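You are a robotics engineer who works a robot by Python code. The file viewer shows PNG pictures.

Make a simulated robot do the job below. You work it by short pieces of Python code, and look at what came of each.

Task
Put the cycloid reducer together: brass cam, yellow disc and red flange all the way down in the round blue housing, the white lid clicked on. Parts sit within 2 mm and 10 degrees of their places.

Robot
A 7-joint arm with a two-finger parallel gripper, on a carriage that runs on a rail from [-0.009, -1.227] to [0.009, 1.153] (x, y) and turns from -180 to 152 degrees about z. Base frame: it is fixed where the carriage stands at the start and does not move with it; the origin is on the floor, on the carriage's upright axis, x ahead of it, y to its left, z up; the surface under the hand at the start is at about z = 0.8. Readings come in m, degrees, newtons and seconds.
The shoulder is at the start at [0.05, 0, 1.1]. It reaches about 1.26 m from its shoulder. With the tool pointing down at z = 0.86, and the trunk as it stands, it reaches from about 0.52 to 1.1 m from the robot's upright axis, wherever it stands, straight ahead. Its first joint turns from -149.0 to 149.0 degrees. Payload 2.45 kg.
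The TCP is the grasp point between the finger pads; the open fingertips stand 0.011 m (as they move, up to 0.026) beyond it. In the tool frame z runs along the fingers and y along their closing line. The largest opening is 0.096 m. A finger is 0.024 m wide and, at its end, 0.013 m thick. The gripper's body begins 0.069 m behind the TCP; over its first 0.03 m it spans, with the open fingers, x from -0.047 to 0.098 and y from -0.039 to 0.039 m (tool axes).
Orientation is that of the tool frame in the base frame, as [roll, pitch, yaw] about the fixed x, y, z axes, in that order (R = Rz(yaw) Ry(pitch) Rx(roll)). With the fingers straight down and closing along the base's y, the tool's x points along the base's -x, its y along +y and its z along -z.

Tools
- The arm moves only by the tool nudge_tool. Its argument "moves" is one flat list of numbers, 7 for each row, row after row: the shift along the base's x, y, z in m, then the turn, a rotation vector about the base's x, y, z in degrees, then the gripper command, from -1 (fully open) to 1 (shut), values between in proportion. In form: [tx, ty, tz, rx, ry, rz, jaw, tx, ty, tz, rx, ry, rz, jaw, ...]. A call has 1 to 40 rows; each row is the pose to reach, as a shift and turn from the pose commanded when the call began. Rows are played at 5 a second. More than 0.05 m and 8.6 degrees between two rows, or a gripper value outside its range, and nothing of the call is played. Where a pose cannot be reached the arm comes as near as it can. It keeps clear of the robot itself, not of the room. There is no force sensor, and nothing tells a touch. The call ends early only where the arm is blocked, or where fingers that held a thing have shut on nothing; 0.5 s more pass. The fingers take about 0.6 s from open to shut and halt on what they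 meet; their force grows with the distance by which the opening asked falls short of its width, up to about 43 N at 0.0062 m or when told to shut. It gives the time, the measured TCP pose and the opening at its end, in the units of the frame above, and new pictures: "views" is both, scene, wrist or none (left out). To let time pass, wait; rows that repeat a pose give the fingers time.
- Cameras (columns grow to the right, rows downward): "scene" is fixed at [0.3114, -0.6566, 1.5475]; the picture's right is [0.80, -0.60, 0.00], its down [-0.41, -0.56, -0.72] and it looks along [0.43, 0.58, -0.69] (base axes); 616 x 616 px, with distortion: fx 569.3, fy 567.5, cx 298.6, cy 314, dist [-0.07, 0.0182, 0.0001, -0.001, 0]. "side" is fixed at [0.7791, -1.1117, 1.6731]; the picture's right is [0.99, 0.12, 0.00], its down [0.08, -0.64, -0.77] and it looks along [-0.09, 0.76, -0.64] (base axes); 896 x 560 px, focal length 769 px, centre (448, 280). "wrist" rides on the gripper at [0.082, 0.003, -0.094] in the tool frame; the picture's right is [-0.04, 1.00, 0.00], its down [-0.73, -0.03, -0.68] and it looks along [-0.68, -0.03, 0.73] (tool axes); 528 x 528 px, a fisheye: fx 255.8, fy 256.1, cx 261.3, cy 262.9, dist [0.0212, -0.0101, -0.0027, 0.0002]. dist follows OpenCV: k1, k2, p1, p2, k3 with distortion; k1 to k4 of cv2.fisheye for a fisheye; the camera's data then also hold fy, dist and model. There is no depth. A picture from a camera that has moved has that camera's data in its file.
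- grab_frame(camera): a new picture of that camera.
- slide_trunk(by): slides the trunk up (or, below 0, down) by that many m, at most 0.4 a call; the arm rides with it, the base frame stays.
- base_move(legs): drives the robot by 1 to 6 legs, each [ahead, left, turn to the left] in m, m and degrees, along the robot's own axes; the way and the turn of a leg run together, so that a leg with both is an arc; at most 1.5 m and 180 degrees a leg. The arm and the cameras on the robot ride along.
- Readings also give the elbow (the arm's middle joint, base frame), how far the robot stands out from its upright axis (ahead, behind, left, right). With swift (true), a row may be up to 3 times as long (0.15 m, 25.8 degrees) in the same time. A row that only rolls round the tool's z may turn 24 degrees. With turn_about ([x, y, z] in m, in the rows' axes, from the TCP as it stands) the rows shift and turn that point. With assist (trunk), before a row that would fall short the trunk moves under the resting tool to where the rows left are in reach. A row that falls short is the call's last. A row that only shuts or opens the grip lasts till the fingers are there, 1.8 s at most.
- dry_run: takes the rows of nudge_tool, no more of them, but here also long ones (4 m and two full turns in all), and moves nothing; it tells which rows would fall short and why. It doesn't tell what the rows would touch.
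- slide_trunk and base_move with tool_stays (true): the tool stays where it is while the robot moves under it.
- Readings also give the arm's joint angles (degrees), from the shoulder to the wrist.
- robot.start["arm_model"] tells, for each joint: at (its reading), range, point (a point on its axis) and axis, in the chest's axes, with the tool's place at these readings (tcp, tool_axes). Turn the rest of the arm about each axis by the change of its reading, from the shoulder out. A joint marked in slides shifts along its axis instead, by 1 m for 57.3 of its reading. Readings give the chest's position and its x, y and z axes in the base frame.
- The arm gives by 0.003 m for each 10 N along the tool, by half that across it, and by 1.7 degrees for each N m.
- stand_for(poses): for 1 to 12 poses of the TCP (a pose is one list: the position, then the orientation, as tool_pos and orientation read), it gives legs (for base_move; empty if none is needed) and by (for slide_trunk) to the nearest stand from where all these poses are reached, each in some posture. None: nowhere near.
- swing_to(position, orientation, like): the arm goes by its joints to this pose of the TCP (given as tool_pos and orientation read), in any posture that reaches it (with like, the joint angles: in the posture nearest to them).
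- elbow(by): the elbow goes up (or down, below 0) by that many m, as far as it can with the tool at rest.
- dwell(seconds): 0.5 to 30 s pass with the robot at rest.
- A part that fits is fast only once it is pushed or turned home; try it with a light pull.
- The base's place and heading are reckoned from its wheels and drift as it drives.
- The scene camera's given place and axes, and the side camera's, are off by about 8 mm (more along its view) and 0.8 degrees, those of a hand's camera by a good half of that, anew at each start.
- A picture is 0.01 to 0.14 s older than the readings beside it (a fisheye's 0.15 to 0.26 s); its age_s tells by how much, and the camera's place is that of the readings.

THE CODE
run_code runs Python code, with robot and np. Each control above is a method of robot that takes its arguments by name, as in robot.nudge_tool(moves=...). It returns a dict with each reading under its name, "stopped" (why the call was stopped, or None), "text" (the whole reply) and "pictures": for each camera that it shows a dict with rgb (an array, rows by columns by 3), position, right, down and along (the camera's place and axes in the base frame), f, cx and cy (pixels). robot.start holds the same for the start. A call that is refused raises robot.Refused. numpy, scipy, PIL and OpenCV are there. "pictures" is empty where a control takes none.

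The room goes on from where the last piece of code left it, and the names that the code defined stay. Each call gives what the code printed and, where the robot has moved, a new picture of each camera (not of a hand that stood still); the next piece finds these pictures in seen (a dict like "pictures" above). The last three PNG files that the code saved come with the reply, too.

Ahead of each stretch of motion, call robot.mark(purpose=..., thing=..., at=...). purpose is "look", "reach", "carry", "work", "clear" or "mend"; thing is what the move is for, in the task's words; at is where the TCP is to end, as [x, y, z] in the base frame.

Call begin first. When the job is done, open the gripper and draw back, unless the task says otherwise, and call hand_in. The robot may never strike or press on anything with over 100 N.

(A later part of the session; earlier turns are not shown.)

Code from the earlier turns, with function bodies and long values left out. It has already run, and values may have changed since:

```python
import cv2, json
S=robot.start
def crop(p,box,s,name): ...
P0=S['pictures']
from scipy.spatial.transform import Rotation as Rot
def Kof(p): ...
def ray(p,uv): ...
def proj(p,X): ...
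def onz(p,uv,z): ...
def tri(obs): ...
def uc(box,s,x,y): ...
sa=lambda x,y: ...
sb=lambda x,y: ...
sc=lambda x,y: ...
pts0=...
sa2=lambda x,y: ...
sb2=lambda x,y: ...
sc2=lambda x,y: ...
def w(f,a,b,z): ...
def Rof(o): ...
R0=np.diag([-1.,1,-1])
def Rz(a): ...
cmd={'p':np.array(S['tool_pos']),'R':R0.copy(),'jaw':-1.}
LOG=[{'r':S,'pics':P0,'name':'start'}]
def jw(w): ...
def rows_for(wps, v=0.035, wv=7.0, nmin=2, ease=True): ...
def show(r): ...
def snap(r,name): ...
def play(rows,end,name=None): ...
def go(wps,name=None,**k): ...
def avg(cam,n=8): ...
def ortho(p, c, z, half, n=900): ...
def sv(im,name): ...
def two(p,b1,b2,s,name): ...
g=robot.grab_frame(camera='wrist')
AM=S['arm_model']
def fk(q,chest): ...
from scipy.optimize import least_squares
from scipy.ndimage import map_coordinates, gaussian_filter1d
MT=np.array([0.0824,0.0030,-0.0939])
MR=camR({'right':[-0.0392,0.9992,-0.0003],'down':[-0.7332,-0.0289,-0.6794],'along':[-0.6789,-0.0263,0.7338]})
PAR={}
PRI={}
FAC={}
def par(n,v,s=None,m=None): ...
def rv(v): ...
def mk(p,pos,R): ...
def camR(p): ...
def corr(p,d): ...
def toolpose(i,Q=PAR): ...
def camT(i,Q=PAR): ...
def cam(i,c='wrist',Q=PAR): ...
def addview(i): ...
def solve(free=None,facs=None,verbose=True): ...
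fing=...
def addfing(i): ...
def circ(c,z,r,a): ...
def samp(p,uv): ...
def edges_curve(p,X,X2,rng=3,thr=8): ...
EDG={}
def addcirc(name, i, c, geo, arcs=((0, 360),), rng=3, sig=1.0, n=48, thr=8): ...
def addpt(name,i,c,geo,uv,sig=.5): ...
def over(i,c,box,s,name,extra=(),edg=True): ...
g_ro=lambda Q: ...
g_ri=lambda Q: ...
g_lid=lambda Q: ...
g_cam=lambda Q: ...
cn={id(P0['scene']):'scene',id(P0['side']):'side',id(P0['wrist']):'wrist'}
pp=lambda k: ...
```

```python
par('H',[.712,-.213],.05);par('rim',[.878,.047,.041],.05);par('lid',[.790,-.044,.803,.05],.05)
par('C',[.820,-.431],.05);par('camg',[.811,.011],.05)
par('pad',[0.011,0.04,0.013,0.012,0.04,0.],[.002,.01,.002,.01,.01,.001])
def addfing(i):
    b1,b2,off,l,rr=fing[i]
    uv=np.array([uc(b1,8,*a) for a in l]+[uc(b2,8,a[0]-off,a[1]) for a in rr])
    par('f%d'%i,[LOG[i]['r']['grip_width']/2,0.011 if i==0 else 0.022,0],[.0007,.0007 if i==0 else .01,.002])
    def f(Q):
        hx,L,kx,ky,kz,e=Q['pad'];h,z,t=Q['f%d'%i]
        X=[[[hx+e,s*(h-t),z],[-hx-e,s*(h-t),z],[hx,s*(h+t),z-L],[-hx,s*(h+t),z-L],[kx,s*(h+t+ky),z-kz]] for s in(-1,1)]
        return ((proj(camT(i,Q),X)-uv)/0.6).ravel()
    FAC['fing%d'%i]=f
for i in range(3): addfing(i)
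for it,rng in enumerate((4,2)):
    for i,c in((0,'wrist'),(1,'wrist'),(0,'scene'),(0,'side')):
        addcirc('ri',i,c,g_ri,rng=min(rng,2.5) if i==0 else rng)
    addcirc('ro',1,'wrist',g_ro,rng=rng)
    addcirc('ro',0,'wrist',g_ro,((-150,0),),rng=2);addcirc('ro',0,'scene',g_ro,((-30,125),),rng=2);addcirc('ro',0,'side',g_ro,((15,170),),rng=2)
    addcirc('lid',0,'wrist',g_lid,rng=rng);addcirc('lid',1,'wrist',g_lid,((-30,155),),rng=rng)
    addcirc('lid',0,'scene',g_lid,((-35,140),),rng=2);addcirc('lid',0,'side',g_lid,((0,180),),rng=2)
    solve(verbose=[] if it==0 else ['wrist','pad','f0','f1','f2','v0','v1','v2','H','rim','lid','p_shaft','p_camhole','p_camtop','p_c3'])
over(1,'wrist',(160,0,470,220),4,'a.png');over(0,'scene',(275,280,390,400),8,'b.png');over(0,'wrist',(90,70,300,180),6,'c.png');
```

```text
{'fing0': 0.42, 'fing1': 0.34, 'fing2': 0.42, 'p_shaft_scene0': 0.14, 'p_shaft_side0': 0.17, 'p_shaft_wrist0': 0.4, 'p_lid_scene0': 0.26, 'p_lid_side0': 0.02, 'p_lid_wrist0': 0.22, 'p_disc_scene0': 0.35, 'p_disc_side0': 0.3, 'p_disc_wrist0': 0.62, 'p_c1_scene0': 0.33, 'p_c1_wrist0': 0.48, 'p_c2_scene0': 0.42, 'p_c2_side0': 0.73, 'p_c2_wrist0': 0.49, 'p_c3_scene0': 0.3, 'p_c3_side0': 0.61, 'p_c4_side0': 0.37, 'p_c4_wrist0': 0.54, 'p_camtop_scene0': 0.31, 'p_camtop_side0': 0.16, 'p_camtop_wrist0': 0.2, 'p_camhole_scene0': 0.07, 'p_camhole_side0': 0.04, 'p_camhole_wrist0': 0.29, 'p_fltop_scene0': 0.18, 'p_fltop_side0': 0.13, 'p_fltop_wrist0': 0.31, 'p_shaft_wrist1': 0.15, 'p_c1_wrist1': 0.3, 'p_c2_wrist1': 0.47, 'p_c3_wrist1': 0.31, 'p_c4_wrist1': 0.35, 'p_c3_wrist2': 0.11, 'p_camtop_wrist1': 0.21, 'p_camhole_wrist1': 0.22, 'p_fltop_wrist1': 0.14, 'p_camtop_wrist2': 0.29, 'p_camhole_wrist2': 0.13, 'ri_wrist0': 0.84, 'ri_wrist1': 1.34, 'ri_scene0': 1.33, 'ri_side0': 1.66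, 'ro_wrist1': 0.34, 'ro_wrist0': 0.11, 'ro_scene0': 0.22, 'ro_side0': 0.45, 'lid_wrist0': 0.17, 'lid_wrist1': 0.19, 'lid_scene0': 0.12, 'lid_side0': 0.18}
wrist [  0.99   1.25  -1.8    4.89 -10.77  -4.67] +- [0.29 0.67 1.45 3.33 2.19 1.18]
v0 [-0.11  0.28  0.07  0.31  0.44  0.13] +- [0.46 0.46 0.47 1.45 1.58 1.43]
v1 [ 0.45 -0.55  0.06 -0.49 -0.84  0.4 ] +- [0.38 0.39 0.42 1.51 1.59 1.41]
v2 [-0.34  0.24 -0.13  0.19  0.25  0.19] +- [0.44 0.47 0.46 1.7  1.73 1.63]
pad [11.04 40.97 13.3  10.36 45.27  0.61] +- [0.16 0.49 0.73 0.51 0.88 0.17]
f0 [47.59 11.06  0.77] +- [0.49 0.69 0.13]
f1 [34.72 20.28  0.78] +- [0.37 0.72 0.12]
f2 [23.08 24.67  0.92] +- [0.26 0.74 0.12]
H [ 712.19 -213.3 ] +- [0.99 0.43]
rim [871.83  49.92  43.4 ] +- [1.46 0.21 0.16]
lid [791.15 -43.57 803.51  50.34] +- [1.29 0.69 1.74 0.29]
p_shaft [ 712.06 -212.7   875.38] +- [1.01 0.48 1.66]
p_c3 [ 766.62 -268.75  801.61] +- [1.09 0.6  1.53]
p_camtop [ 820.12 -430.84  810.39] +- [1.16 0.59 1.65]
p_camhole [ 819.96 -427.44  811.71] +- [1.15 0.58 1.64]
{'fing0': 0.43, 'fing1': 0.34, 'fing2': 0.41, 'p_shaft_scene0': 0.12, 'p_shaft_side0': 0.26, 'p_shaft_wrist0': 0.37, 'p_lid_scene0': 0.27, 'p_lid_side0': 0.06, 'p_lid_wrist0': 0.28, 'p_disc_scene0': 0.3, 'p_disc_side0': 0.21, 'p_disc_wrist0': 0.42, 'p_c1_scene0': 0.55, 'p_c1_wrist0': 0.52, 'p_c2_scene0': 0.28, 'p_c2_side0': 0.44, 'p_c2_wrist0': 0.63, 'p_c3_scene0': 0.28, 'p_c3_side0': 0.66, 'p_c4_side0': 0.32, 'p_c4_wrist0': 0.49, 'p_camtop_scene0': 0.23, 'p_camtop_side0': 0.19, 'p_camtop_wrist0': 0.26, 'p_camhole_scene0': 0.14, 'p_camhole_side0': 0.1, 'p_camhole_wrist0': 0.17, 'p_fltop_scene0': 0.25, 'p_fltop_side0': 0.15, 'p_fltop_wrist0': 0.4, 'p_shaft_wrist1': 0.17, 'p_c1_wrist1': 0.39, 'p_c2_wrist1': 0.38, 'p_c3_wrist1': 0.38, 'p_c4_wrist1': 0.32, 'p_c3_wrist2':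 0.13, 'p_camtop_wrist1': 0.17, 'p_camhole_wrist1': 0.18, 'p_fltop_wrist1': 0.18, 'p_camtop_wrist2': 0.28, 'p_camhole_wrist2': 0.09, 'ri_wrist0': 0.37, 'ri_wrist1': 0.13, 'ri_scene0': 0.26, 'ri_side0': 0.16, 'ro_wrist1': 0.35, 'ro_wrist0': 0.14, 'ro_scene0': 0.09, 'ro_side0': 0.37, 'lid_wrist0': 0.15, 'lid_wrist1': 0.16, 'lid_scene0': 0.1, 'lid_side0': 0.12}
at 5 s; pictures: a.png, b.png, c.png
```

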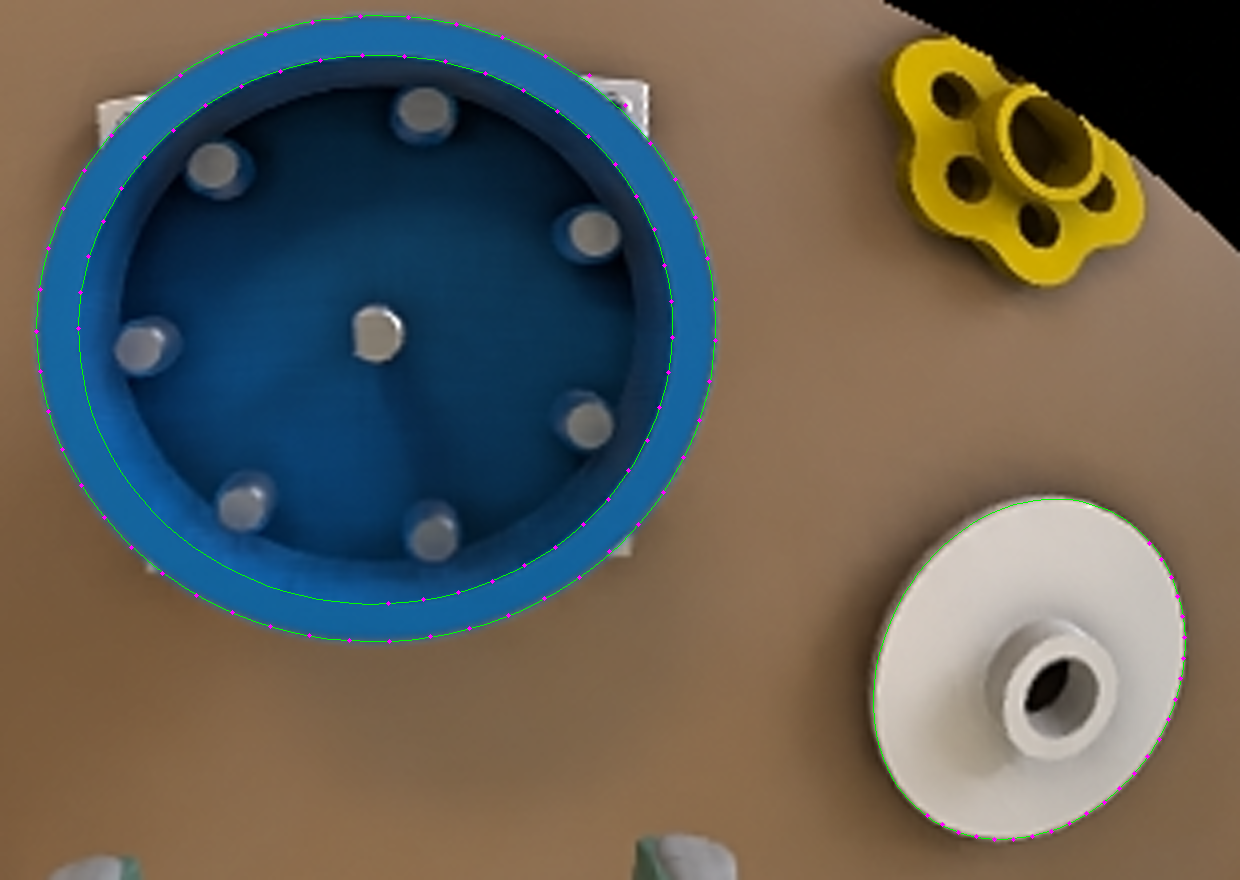

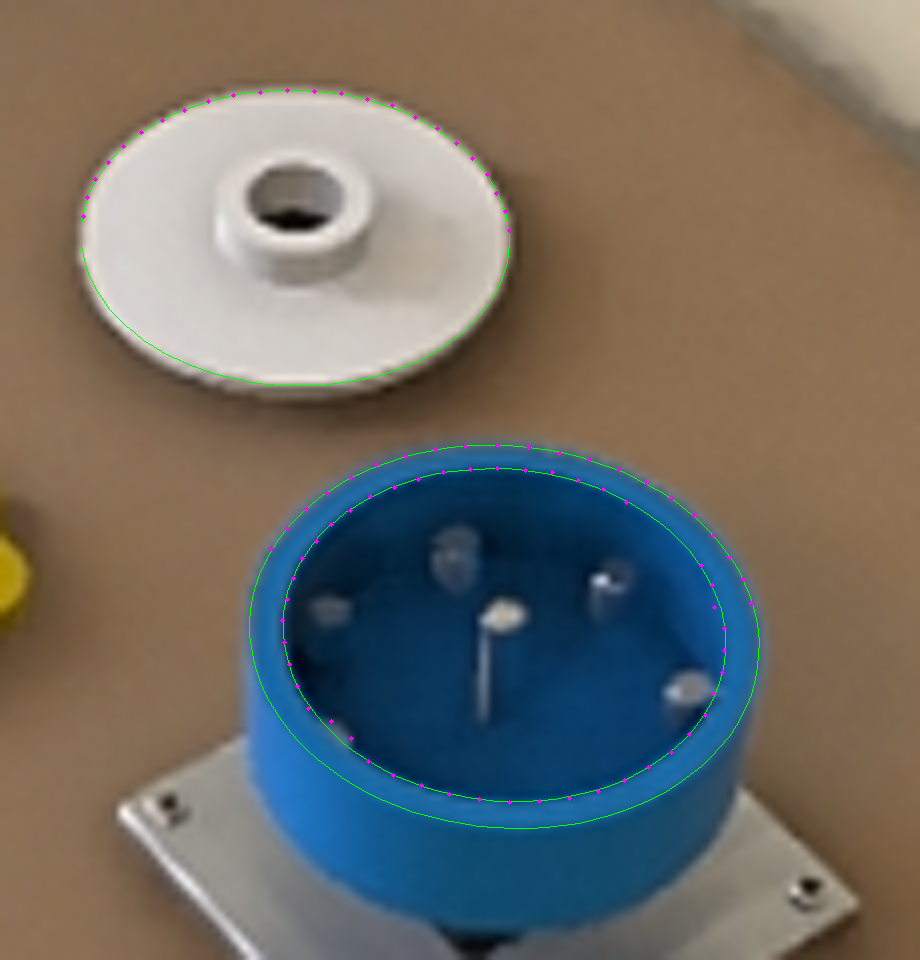

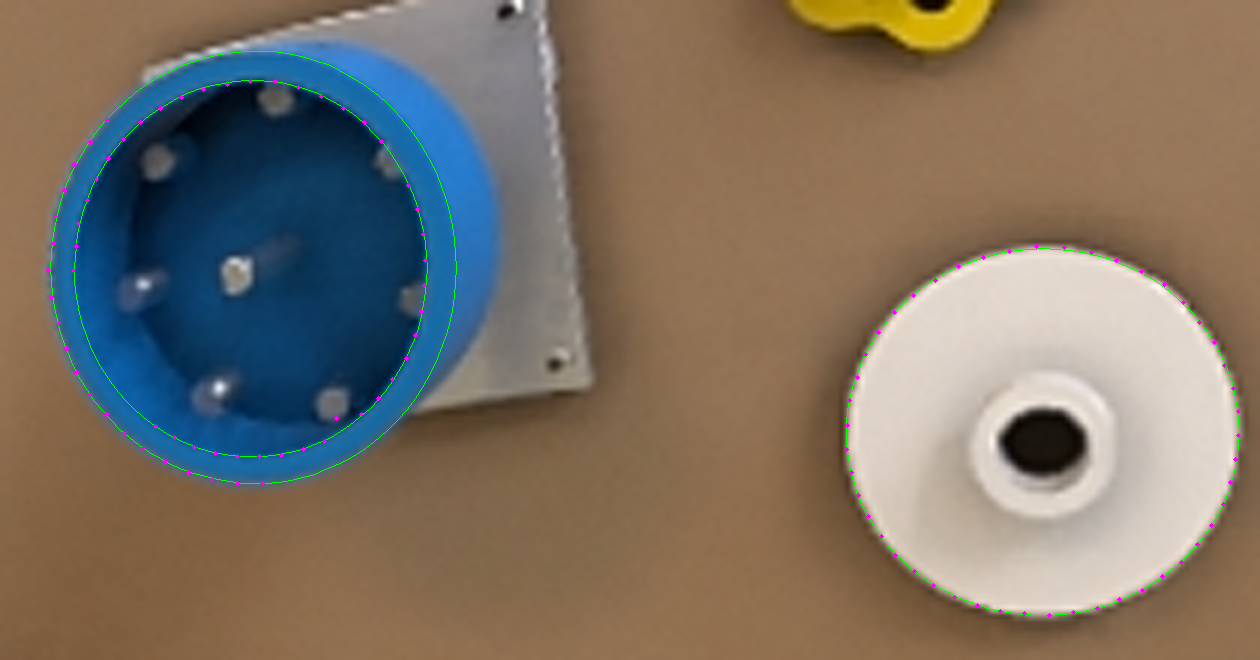

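```python
_solve=solve
import io,contextlib
def solve(free=None,facs=None,verbose=True,thr=0.8):
    b=io.StringIO()
    with contextlib.redirect_stdout(b): _solve(free,facs,verbose)
    L=b.getvalue().strip().split('\n'); 
    if L[:-1]: print('\n'.join(L[:-1]))
    print('big res',{k:v for k,v in eval(L[-1]).items() if v>thr})
par('tab',[.793],.05);par('floor',[.848],.05);par('pin',[.860,.0355,np.radians(-91)],[.05,.05,1])
g_cb=lambda Q:(*Q['C'],Q['tab'][0],Q['camg'][1]); g_fl=lambda Q:(*Q['H'],Q['floor'][0],Q['rim'][2])
def g_pin(k): return lambda Q:circ(Q['H'],Q['pin'][0],Q['pin'][1],np.array([Q['pin'][2]+k*2*np.pi/7]))
for k,uv in enumerate([(207,524),(361,763),(647,808),(884,637),(892,350),(636,166),(321,248)]): addpt('pin%d'%k,1,'wrist',g_pin(k),uc((160,0),6,*uv))
for k,uv in {2:(333,405),5:(276,98),6:(156,161)}.items(): addpt('pin%d'%k,0,'wrist',g_pin(k),uc((90,70),6,*uv))
for k,uv in {1:(689,688),4:(328,609)}.items(): addpt('pin%d'%k,0,'scene',g_pin(k),uc((275,280),8,*uv))
for rng in (2.5,1.5):
    addcirc('cam',2,'wrist',g_cam,((-85,85),),rng=rng,n=32);addcirc('camb',2,'wrist',g_cb,((110,250),),rng=rng,n=32,thr=4)
    addcirc('cam',1,'wrist',g_cam,((-145,20),),rng=1.5,n=24);addcirc('camb',1,'wrist',g_cb,((45,190),),rng=1.5,n=24,thr=4)
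    addcirc('floor',1,'wrist',g_fl,((60,270),),rng=rng,thr=3)
    solve(verbose=['wrist','H','rim','C','camg','tab','floor','pin','f2'])
over(2,'wrist',(225,165,295,235),12,'a.png');over(1,'wrist',(60,190,100,230),16,'b.png');over(1,'wrist',(160,0,350,170),5,'c.png');
```

```text
wrist [  1.     1.26  -1.82   4.82 -10.69  -4.7 ] +- [0.29 0.66 1.45 3.22 2.16 1.17]
f2 [23.08 24.67  0.92] +- [0.26 0.74 0.11]
H [ 712.2  -213.32] +- [0.99 0.42]
rim [871.85  49.92  43.41] +- [1.45 0.2  0.16]
C [ 820.19 -431.11] +- [1.16 0.55]
camg [810.63  10.71] +- [1.8  0.32]
tab [793.76] +- [1.79]
floor [845.98] +- [1.71]
pin [  856.92    37.81 -1581.35] +- [1.57 0.21 3.9 ]
big res {'pin2_wrist1': 0.84}
wrist [  1.     1.26  -1.82   4.82 -10.66  -4.69] +- [0.29 0.66 1.45 3.22 2.16 1.17]
f2 [23.08 24.67  0.92] +- [0.26 0.74 0.11]
H [ 712.2  -213.32] +- [0.99 0.42]
rim [871.84  49.92  43.41] +- [1.45 0.2  0.16]
C [ 820.16 -431.06] +- [1.16 0.55]
camg [810.64  10.72] +- [1.79 0.32]
tab [793.87] +- [1.79]
floor [845.98] +- [1.71]
pin [  856.92    37.81 -1581.36] +- [1.57 0.21 3.9 ]
big res {'pin2_wrist1': 0.84}
at 5 s; pictures: a.png, b.png, c.png
```

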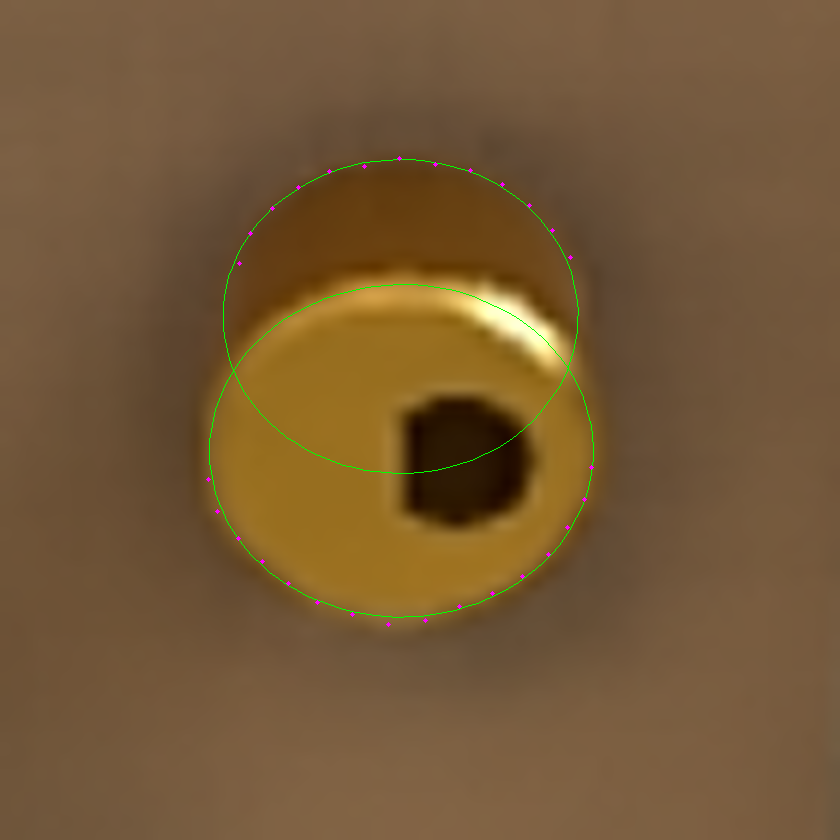

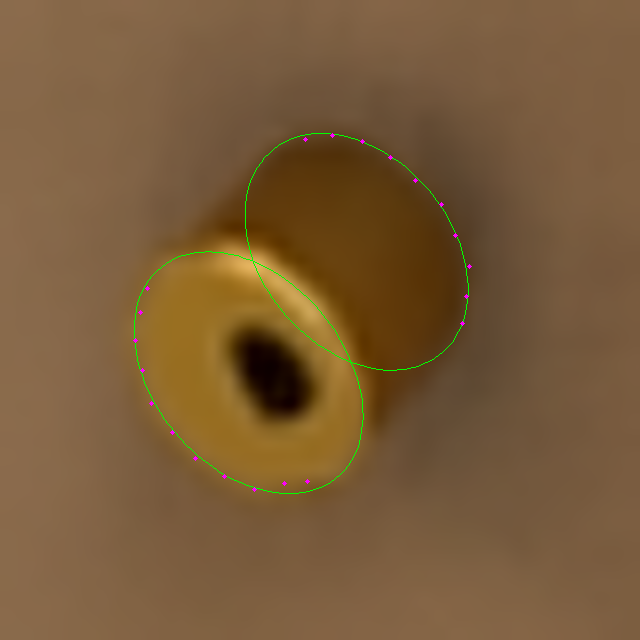

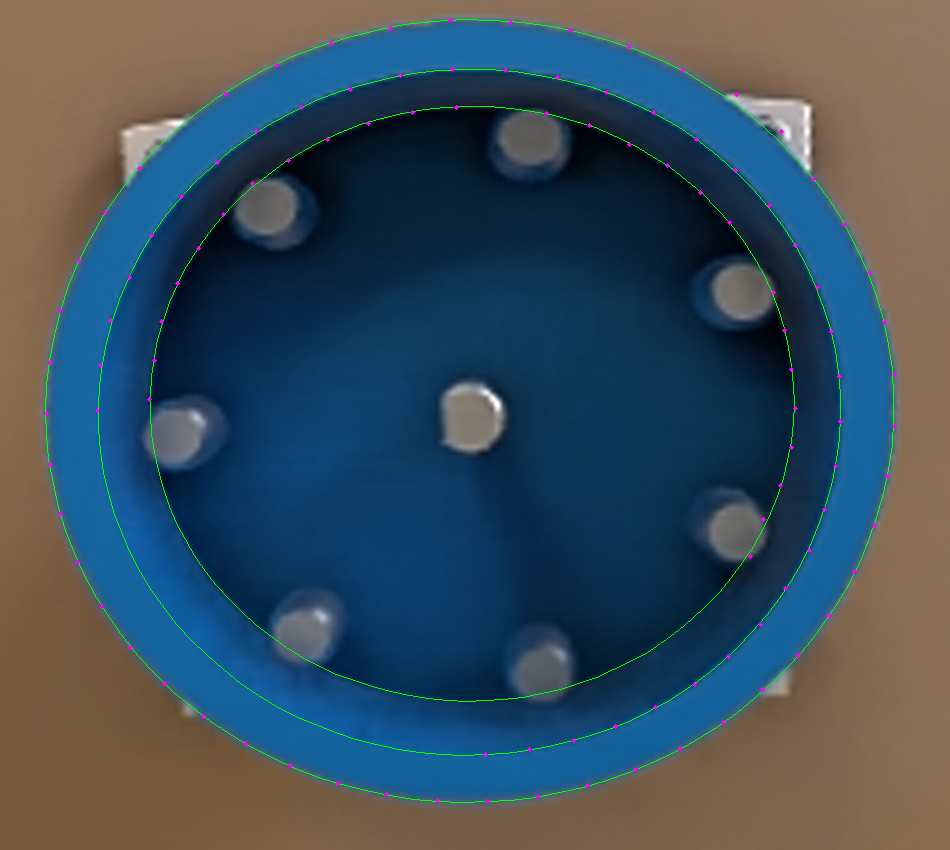

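```python
def tp(i):
    t,R=toolpose(i);return t,np.round(Rot.from_matrix(R@R0.T).as_rotvec(degrees=True),2)
for i in range(3): print(tp(i))
_snap=snap
def snap(r,name):
    pics=_snap(r,name)
    with contextlib.redirect_stdout(io.StringIO()): pics['wrist']=avg('wrist',6)
    addview(len(LOG)-1);print('pic pose',*tp(len(LOG)-1));return pics
robot.mark(purpose='reach',thing='brass cam',at=[0.8200,-0.4313,0.8245])
r=go([([0.8200,-0.4313,0.8245],0,jw(0.036))],'atcam',v=0.015)
i=len(LOG)-1
A=np.linspace(0,6.284,100)
over(i,'wrist',(200,180,320,290),8,'a.png',[circ(PAR['C'],*PAR['camg'],A),circ(PAR['C'],PAR['tab'][0],PAR['camg'][1],A)]);
crop(LOG[i]['pics']['scene'],(440,395,520,475),10,'b.png')
```

```text
(array([ 0.7591, -0.0511,  1.0992]), array([-0.01, -0.03, -0.  ]))
(array([ 0.7861, -0.2142,  0.9359]), array([ 0.07, -0.2 , -0.02]))
(array([ 0.8175, -0.4317,  0.8653]), array([ 0.15,  0.08, -0.02]))
t 6.2 pos [0.8197, -0.4292, 0.8251] ori [179.9, -0.1, 179.9] w 0.0365 stopped None | cmd [ 0.82   -0.4313  0.8245] err mm [-0.3  2.1  0.6]
LOG 3 atcam
pic pose [ 0.82   -0.4302  0.8255] [ 0.15  0.13 -0.01]
at 6 s; pictures: scene, wrist, side, a.png, b.png
```

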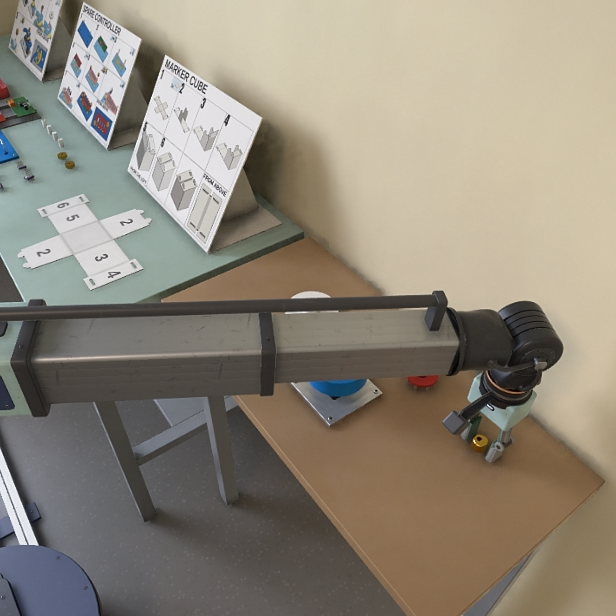

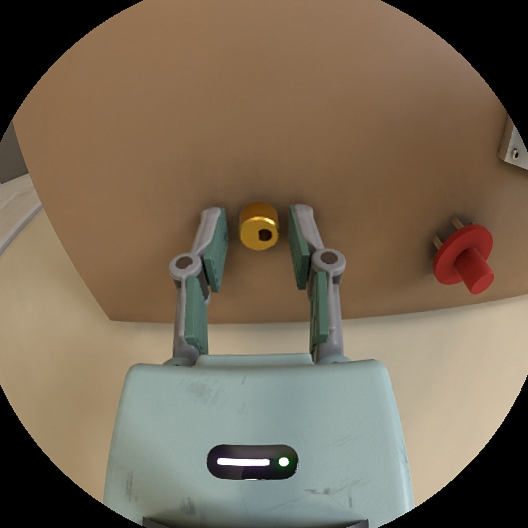

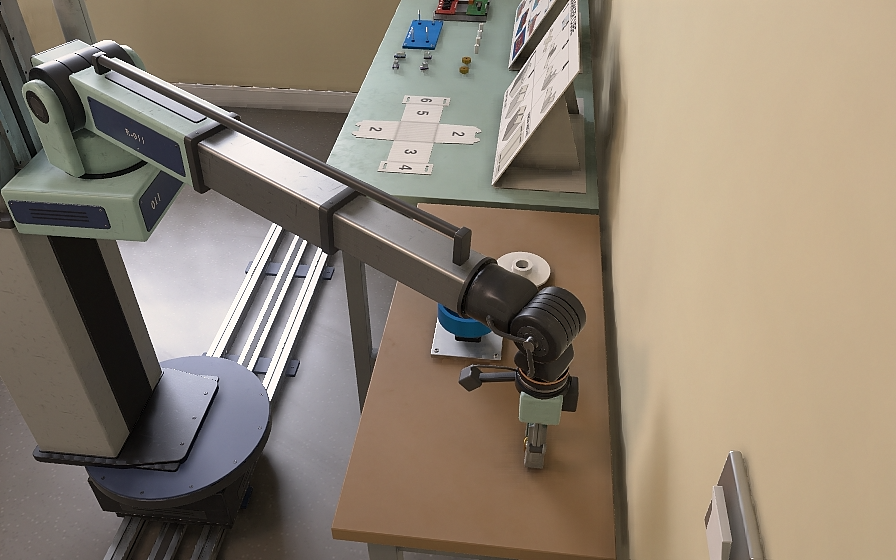

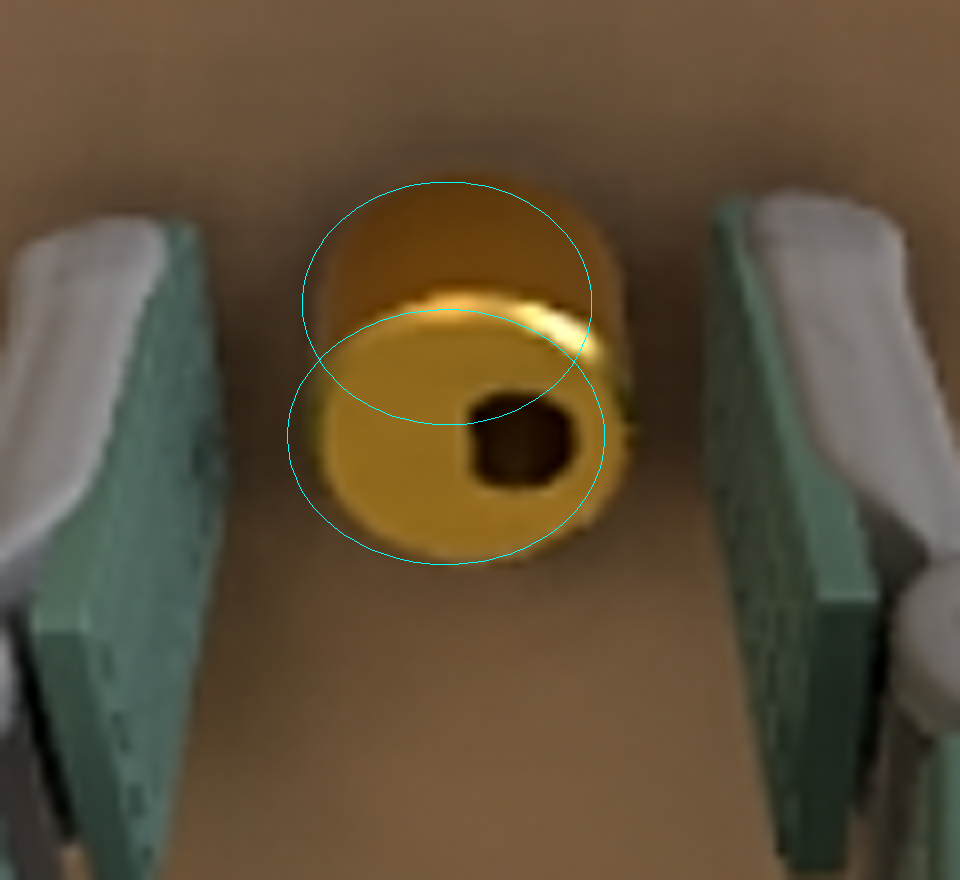

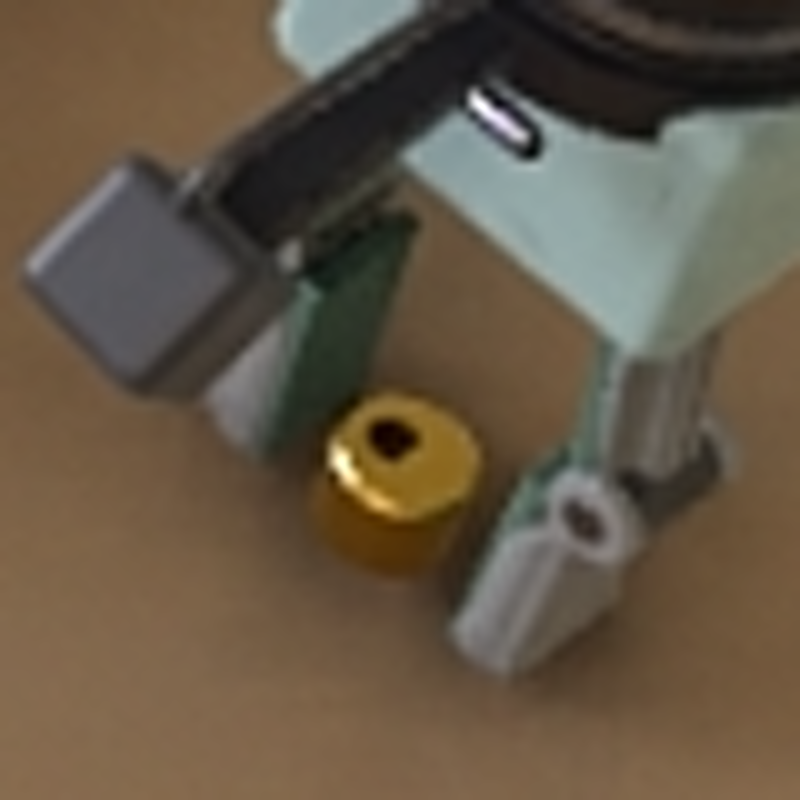

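```python
cm=[S['tool_pos'],[0.785,-0.215,0.935],[0.817,-0.431,0.865],[0.8200,-0.4313,0.8245]]
for L,c in zip(LOG,cm): L['cmd']=np.array(c)
def addview(i,free=True):
    L=LOG[i];L.setdefault('cmd',cmd['p'].copy())
    t0,_=toolpose(i,{});rd=np.array(L['r']['tool_pos'])
    m=(t0+rd+2*L['cmd'])/4 if free else (t0+rd)/2
    par('v%d'%i,np.r_[m-t0,0,0,0],[.0005]*3+[np.radians(.1)]*3)
for i in range(4): addview(i)
addpt('p_camhole',3,'wrist',pp('p_camhole'[2:]),uc((200,180),8,522,441))
solve(['v3'],['p_camhole_wrist3'],False);solve(['v2'],['p_camhole_wrist2'],False)
addcirc('cam',3,'wrist',g_cam,((-85,85),),rng=2,n=32);addcirc('camb',3,'wrist',g_cb,((110,250),),rng=2,n=32,thr=4)
solve(verbose=['wrist','H','rim','C','camg','tab','floor','v2','v3'])
print(tp(2),tp(3))
robot.mark(purpose='reach',thing='brass cam',at=list(cmd['p']))
def grip(j,name=None):
    return play([[0,0,0,0,0,0,j]],(cmd['p'],cmd['R'],j),name)
r=grip(1,'camgrip')
over(4,'wrist',(200,180,320,290),8,'a.png',[circ(PAR['C'],*PAR['camg'],A),circ(PAR['C'],PAR['tab'][0],PAR['camg'][1],A)]);
sv(ortho(cam(3),PAR['C'],PAR['camg'][0]+.0008,0.014),'b.png')
crop(LOG[3]['pics']['wrist'],(415,205,505,305),10,'c.png')
```

```text
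big res {'p_camhole_wrist3': 1.25}
big res {}
wrist [  0.94   1.55  -1.9    2.86 -11.09  -4.8 ] +- [0.28 0.65 1.45 3.02 2.11 1.17]
v2 [-0.86  1.15 -0.5   0.2   0.34  0.22] +- [0.38 0.36 0.44 1.69 1.72 1.62]
H [ 711.6 -213.6] +- [0.96 0.41]
rim [872.33  49.77  43.28] +- [1.44 0.2  0.15]
C [ 818.83 -430.02] +- [1.1  0.39]
camg [811.49  10.66] +- [1.65 0.25]
tab [794.73] +- [1.71]
floor [846.63] +- [1.7]
v3 [ 0.14 -0.7  -0.5  -0.1  -0.06  0.  ] +- [0.4  0.37 0.44 1.74 1.74 1.75]
big res {'pin2_wrist1': 0.88}
(array([ 0.8169, -0.4308,  0.8649]), array([ 0.16,  0.09, -0.02])) (array([ 0.8201, -0.4309,  0.825 ]), array([ 0.14,  0.13, -0.01]))
t 6.9 pos [0.8202, -0.4306, 0.826] ori [180.0, 0.1, -180.0] w 0.0221 stopped None | cmd [ 0.82   -0.4313  0.8245] err mm [0.2 0.7 1.5]
LOG 4 camgrip
pic pose [ 0.82   -0.431   0.8253] [ 0.06  0.09 -0.04]
at 7 s; pictures: scene, wrist, side, a.png, b.png, c.png
```

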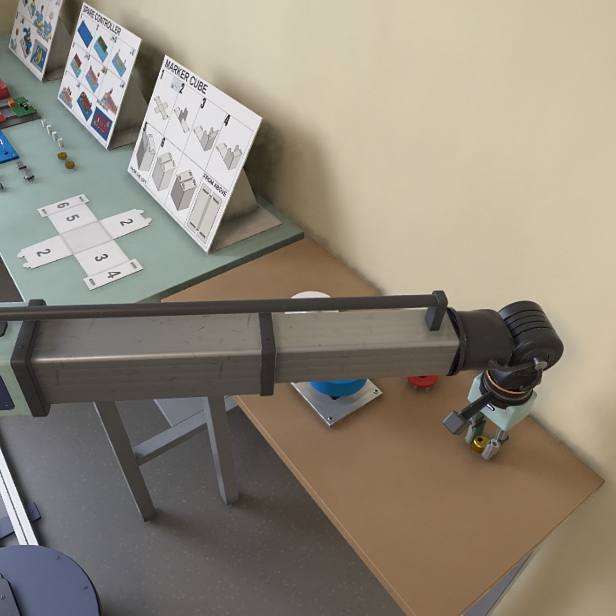

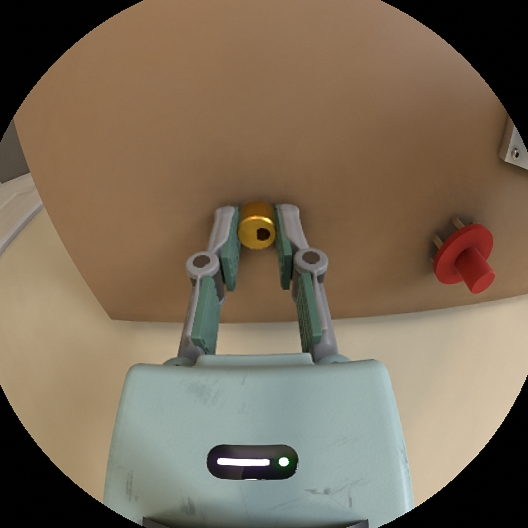

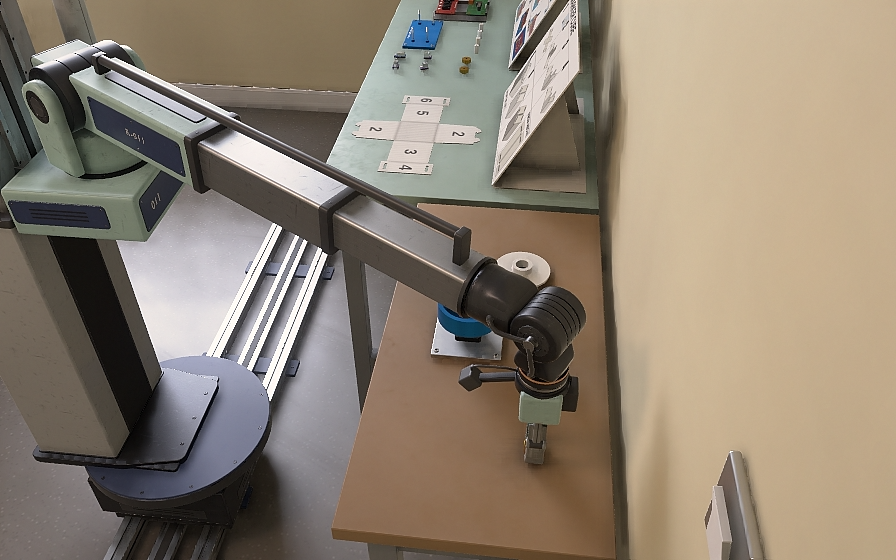

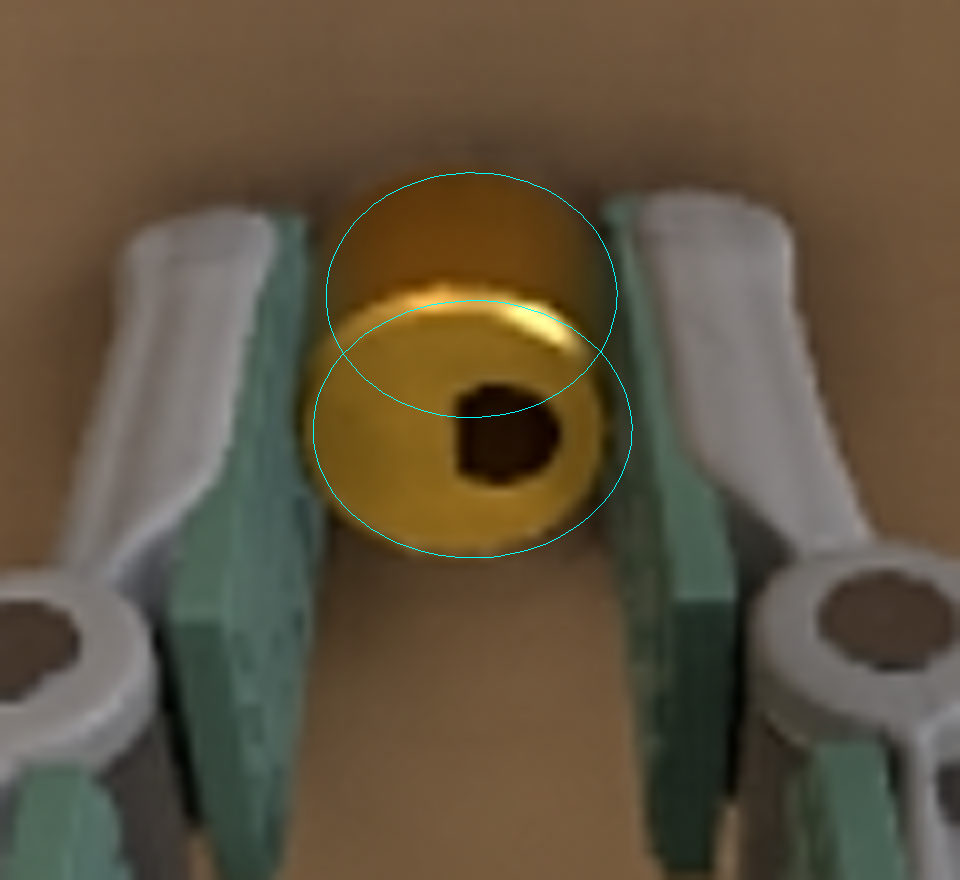

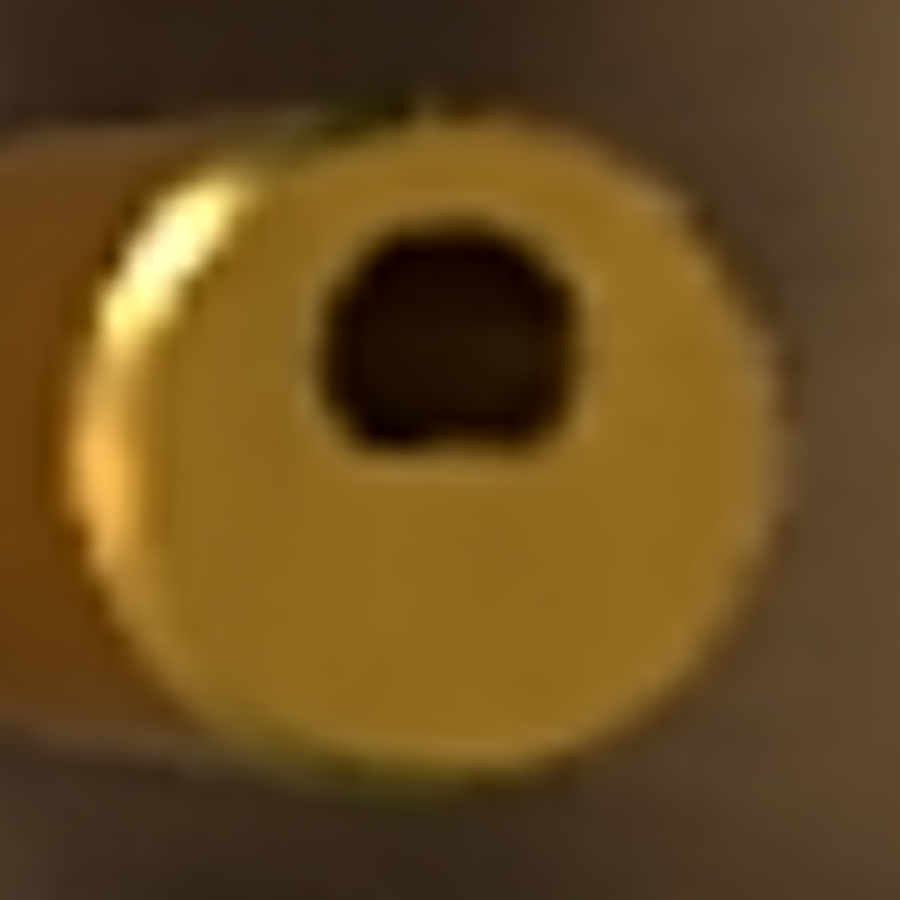

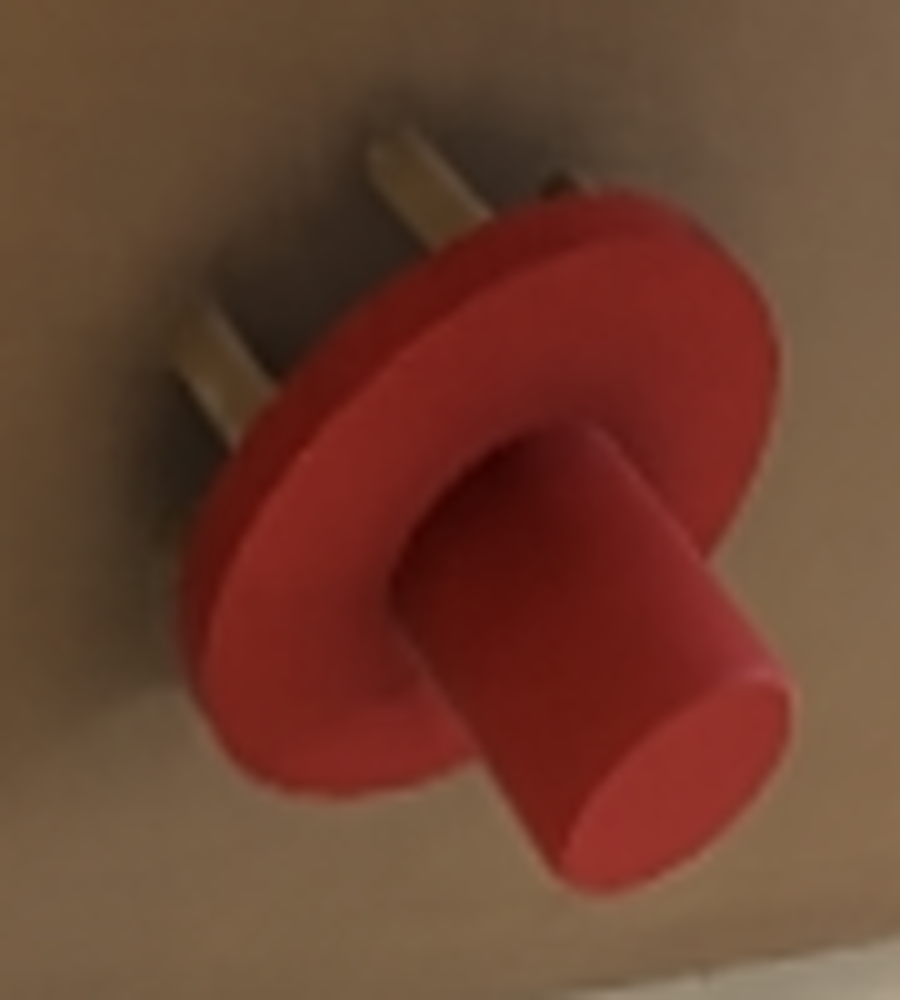

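```python
def Dshape(x,z,a):
    cx,cy,r,d,ph=x
    rr=np.minimum(r,d/np.maximum(np.cos(a-ph),1e-3))
    return np.c_[cx+rr*np.cos(a),cy+rr*np.sin(a),np.full(len(a),z)]
def fitD(p,x,z):
    x=np.array(x,float);a=np.linspace(0,2*np.pi,60,endpoint=False)
    for rng in(3,1.5,1.2):
        uv,ok=edges_curve(p,Dshape(x,z,a),Dshape(x,z,a+.01),rng)
        X=onz(p,uv,z)
        def f(x):
            e=X[:,:2]-x[:2]
            return np.maximum(np.hypot(*e.T)-x[2],e@[np.cos(x[4]),np.sin(x[4])]-x[3])*1e3
        o=least_squares(f,x,x_scale=[1e-3]*4+[.1],loss='soft_l1',f_scale=.15);x=o.x
    print('D',np.round(x[:4]*1e3,2),round(np.degrees(x[4]),1),'rms',o.fun.std().round(3));return x
zt=PAR['tab'][0]+.018
for i in(2,3,4): xD=fitD(cam(i),[PAR['C'][0],PAR['C'][1]+(.003 if i<4 else .002),.0042,.003,-1.6],zt)
xs=fitD(cam(1),[*PAR['H'],.004,.003,-1.6],PAR['p_shaft'][2])
print(PAR['p_camhole'],PAR['p_shaft'],zt)
t,R=toolpose(4);hole_t=R.T@(np.r_[xD[:2],zt]-t);print('hole in tool',hole_t, tp(4))
```

```text
D [ 818.72 -427.01    4.15    2.92] -92.4 rms 0.072
D [ 818.5  -427.      4.02    3.01] -88.2 rms 0.08
D [ 818.03 -428.31    4.12    2.75] -91.0 rms 0.063
D [ 711.51 -213.54    4.08    2.77] -89.3 rms 0.086
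[ 0.8188 -0.4266  0.8124] [ 0.7115 -0.213   0.8759] 0.8127331725097262
hole in tool [0.002  0.0026 0.0125] (array([ 0.82  , -0.431 ,  0.8253]), array([ 0.06,  0.09, -0.04]))
at 7 s; pictures: none, as the robot has not moved
```

```python
robot.mark(purpose='carry',thing='brass cam',at=[0.7136,-0.2162,0.913])
r=go([([0.818,-0.427,0.865],0,1),([0.795,-0.38,0.912],0,1),([0.745,-0.28,0.935],0.3,1),([0.718,-0.226,0.928],0.3,1),([0.7136,-0.2162,0.913],0.3,1)],'camhover',v=0.03)
i=len(LOG)-1
def hous(): return [circ(PAR['H'],PAR['rim'][0],PAR['rim'][1],A),circ(PAR['H'],PAR['rim'][0],PAR['rim'][2],A)]+[circ(g_pin(k)(PAR)[0],PAR['pin'][0],.0038,A) for k in range(7)]
over(i,'wrist',(160,110,360,300),5,'a.png',hous()+[circ(PAR['H'],.876,.004,A)]);
```

```text
t 10.0 pos [0.7134, -0.2167, 0.9133] ori [179.9, 0.0, -180.0] w 0.0221 stopped None | cmd [ 0.7136 -0.2162  0.913 ] err mm [-0.2 -0.5  0.3]
LOG 5 camhover
pic pose [ 0.7133 -0.2164  0.9133] [ 0.08  0.07 -0.07]
at 10 s; pictures: scene, wrist, side, a.png
```

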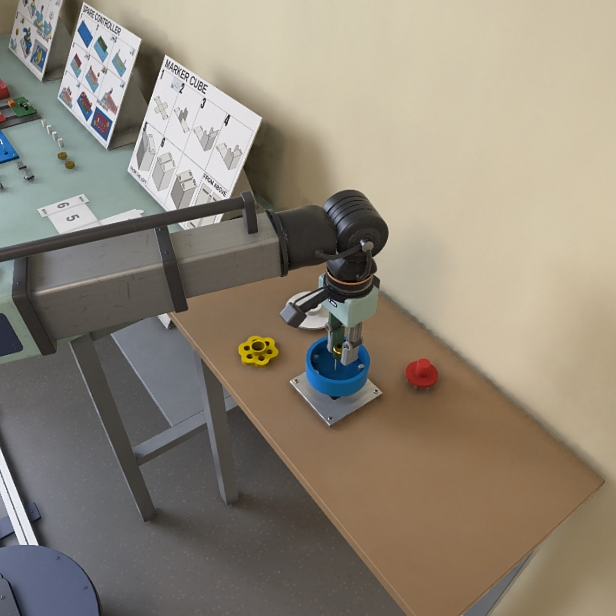

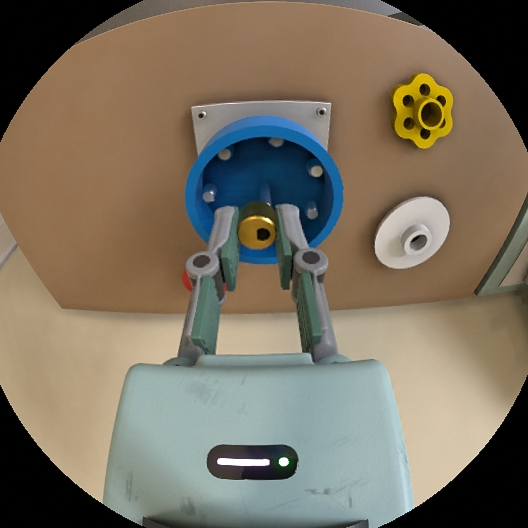

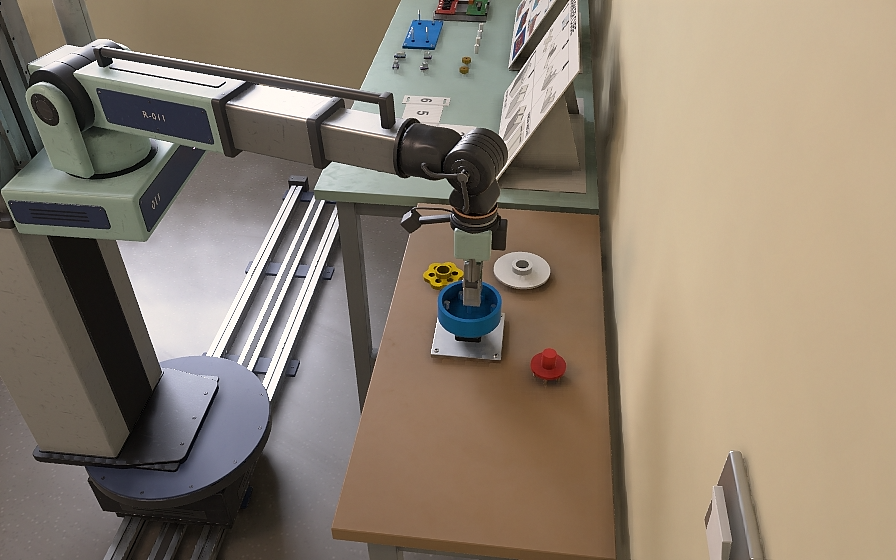

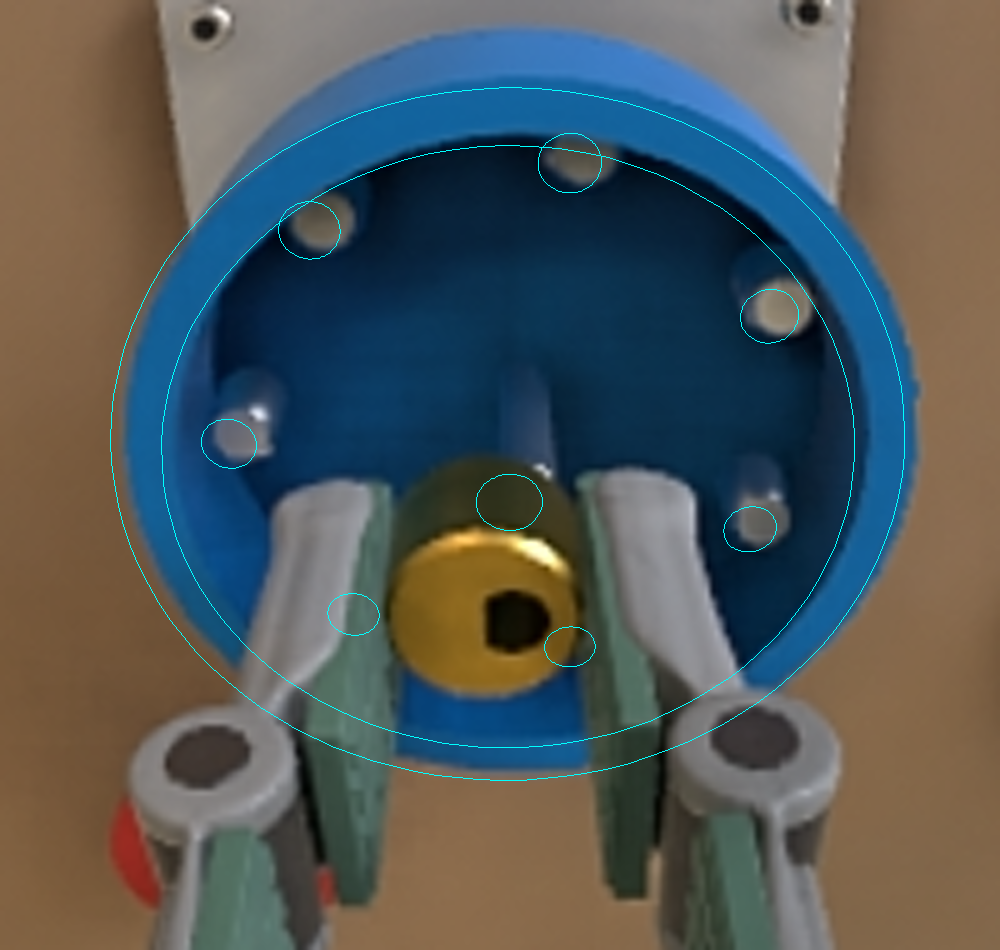

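```python
def rimfit(i,arcs_o=((-125,-45),(-12,12),(48,125)),arcs_i=((55,265),),rng0=4.5):
    for rng in(rng0,2):
        addcirc('ro',i,'wrist',g_ro,arcs_o,rng=rng,sig=.6);addcirc('ri',i,'wrist',g_ri,arcs_i,rng=rng,sig=.6)
        old=PRI['v%d'%i];PRI['v%d'%i]=(old[0],np.array([.003]*3+[.002]*3))
        with contextlib.redirect_stdout(io.StringIO()): solve(['v%d'%i],['ro_wrist%d'%i,'ri_wrist%d'%i],False)
        PRI['v%d'%i]=old
    print('rimfit',i,tp(i),[np.std(FAC[k+'_wrist%d'%i](PAR)).round(2) for k in('ro','ri')])
rimfit(5)
addcirc('lid',5,'wrist',g_lid,((-30,155),),rng=3)
for k,uv in {0:(238,436),3:(759,524),4:(783,307),6:(321,224)}.items(): addpt('pin%d'%k,5,'wrist',g_pin(k),uc((160,110),5,*uv),.7)
crop(cam(5),(180,90,340,130),8,'b.png')
crop(cam(5),(365,65,465,275),5,'c.png')
solve(verbose=['wrist','H','rim','C','camg','tab','floor','v0','v1','v2','v3','v5','pin'])
over(5,'wrist',(160,110,460,300),4,'a.png',hous());
```

```text
rimfit 5 (array([ 0.7142, -0.2182,  0.9143]), array([ 0.08,  0.08, -0.07])) [np.float64(0.24), np.float64(0.23)]
wrist [  0.91   1.48  -1.92   3.46 -11.32  -5.09] +- [0.27 0.6  1.45 2.54 2.02 1.12]
v0 [-0.33  0.25 -0.07  0.99  0.48 -0.29] +- [0.44 0.44 0.46 1.39 1.52 1.36]
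v1 [-0.08 -0.34 -0.28  0.6  -1.05  0.11] +- [0.31 0.31 0.34 1.35 1.54 1.31]
v2 [-0.97  1.2  -0.6   0.16  0.39  0.22] +- [0.37 0.36 0.43 1.68 1.72 1.62]
H [ 711.52 -212.92] +- [0.92 0.33]
rim [871.59  49.9   43.42] +- [1.39 0.17 0.14]
C [ 819.18 -429.97] +- [1.08 0.39]
camg [810.65  10.72] +- [1.62 0.25]
tab [793.8] +- [1.68]
floor [845.76] +- [1.64]
pin [  857.06    37.77 -1580.94] +- [1.44 0.17 3.53]
v3 [-0.03 -0.64 -0.64 -0.1  -0.03  0.01] +- [0.39 0.36 0.44 1.74 1.74 1.75]
v5 [ 1.12 -0.99 -0.28 -0.9   0.14  0.18] +- [0.33 0.31 0.37 1.48 1.61 1.51]
big res {'pin2_wrist1': 0.96}
at 10 s; pictures: b.png, c.png, a.png
```

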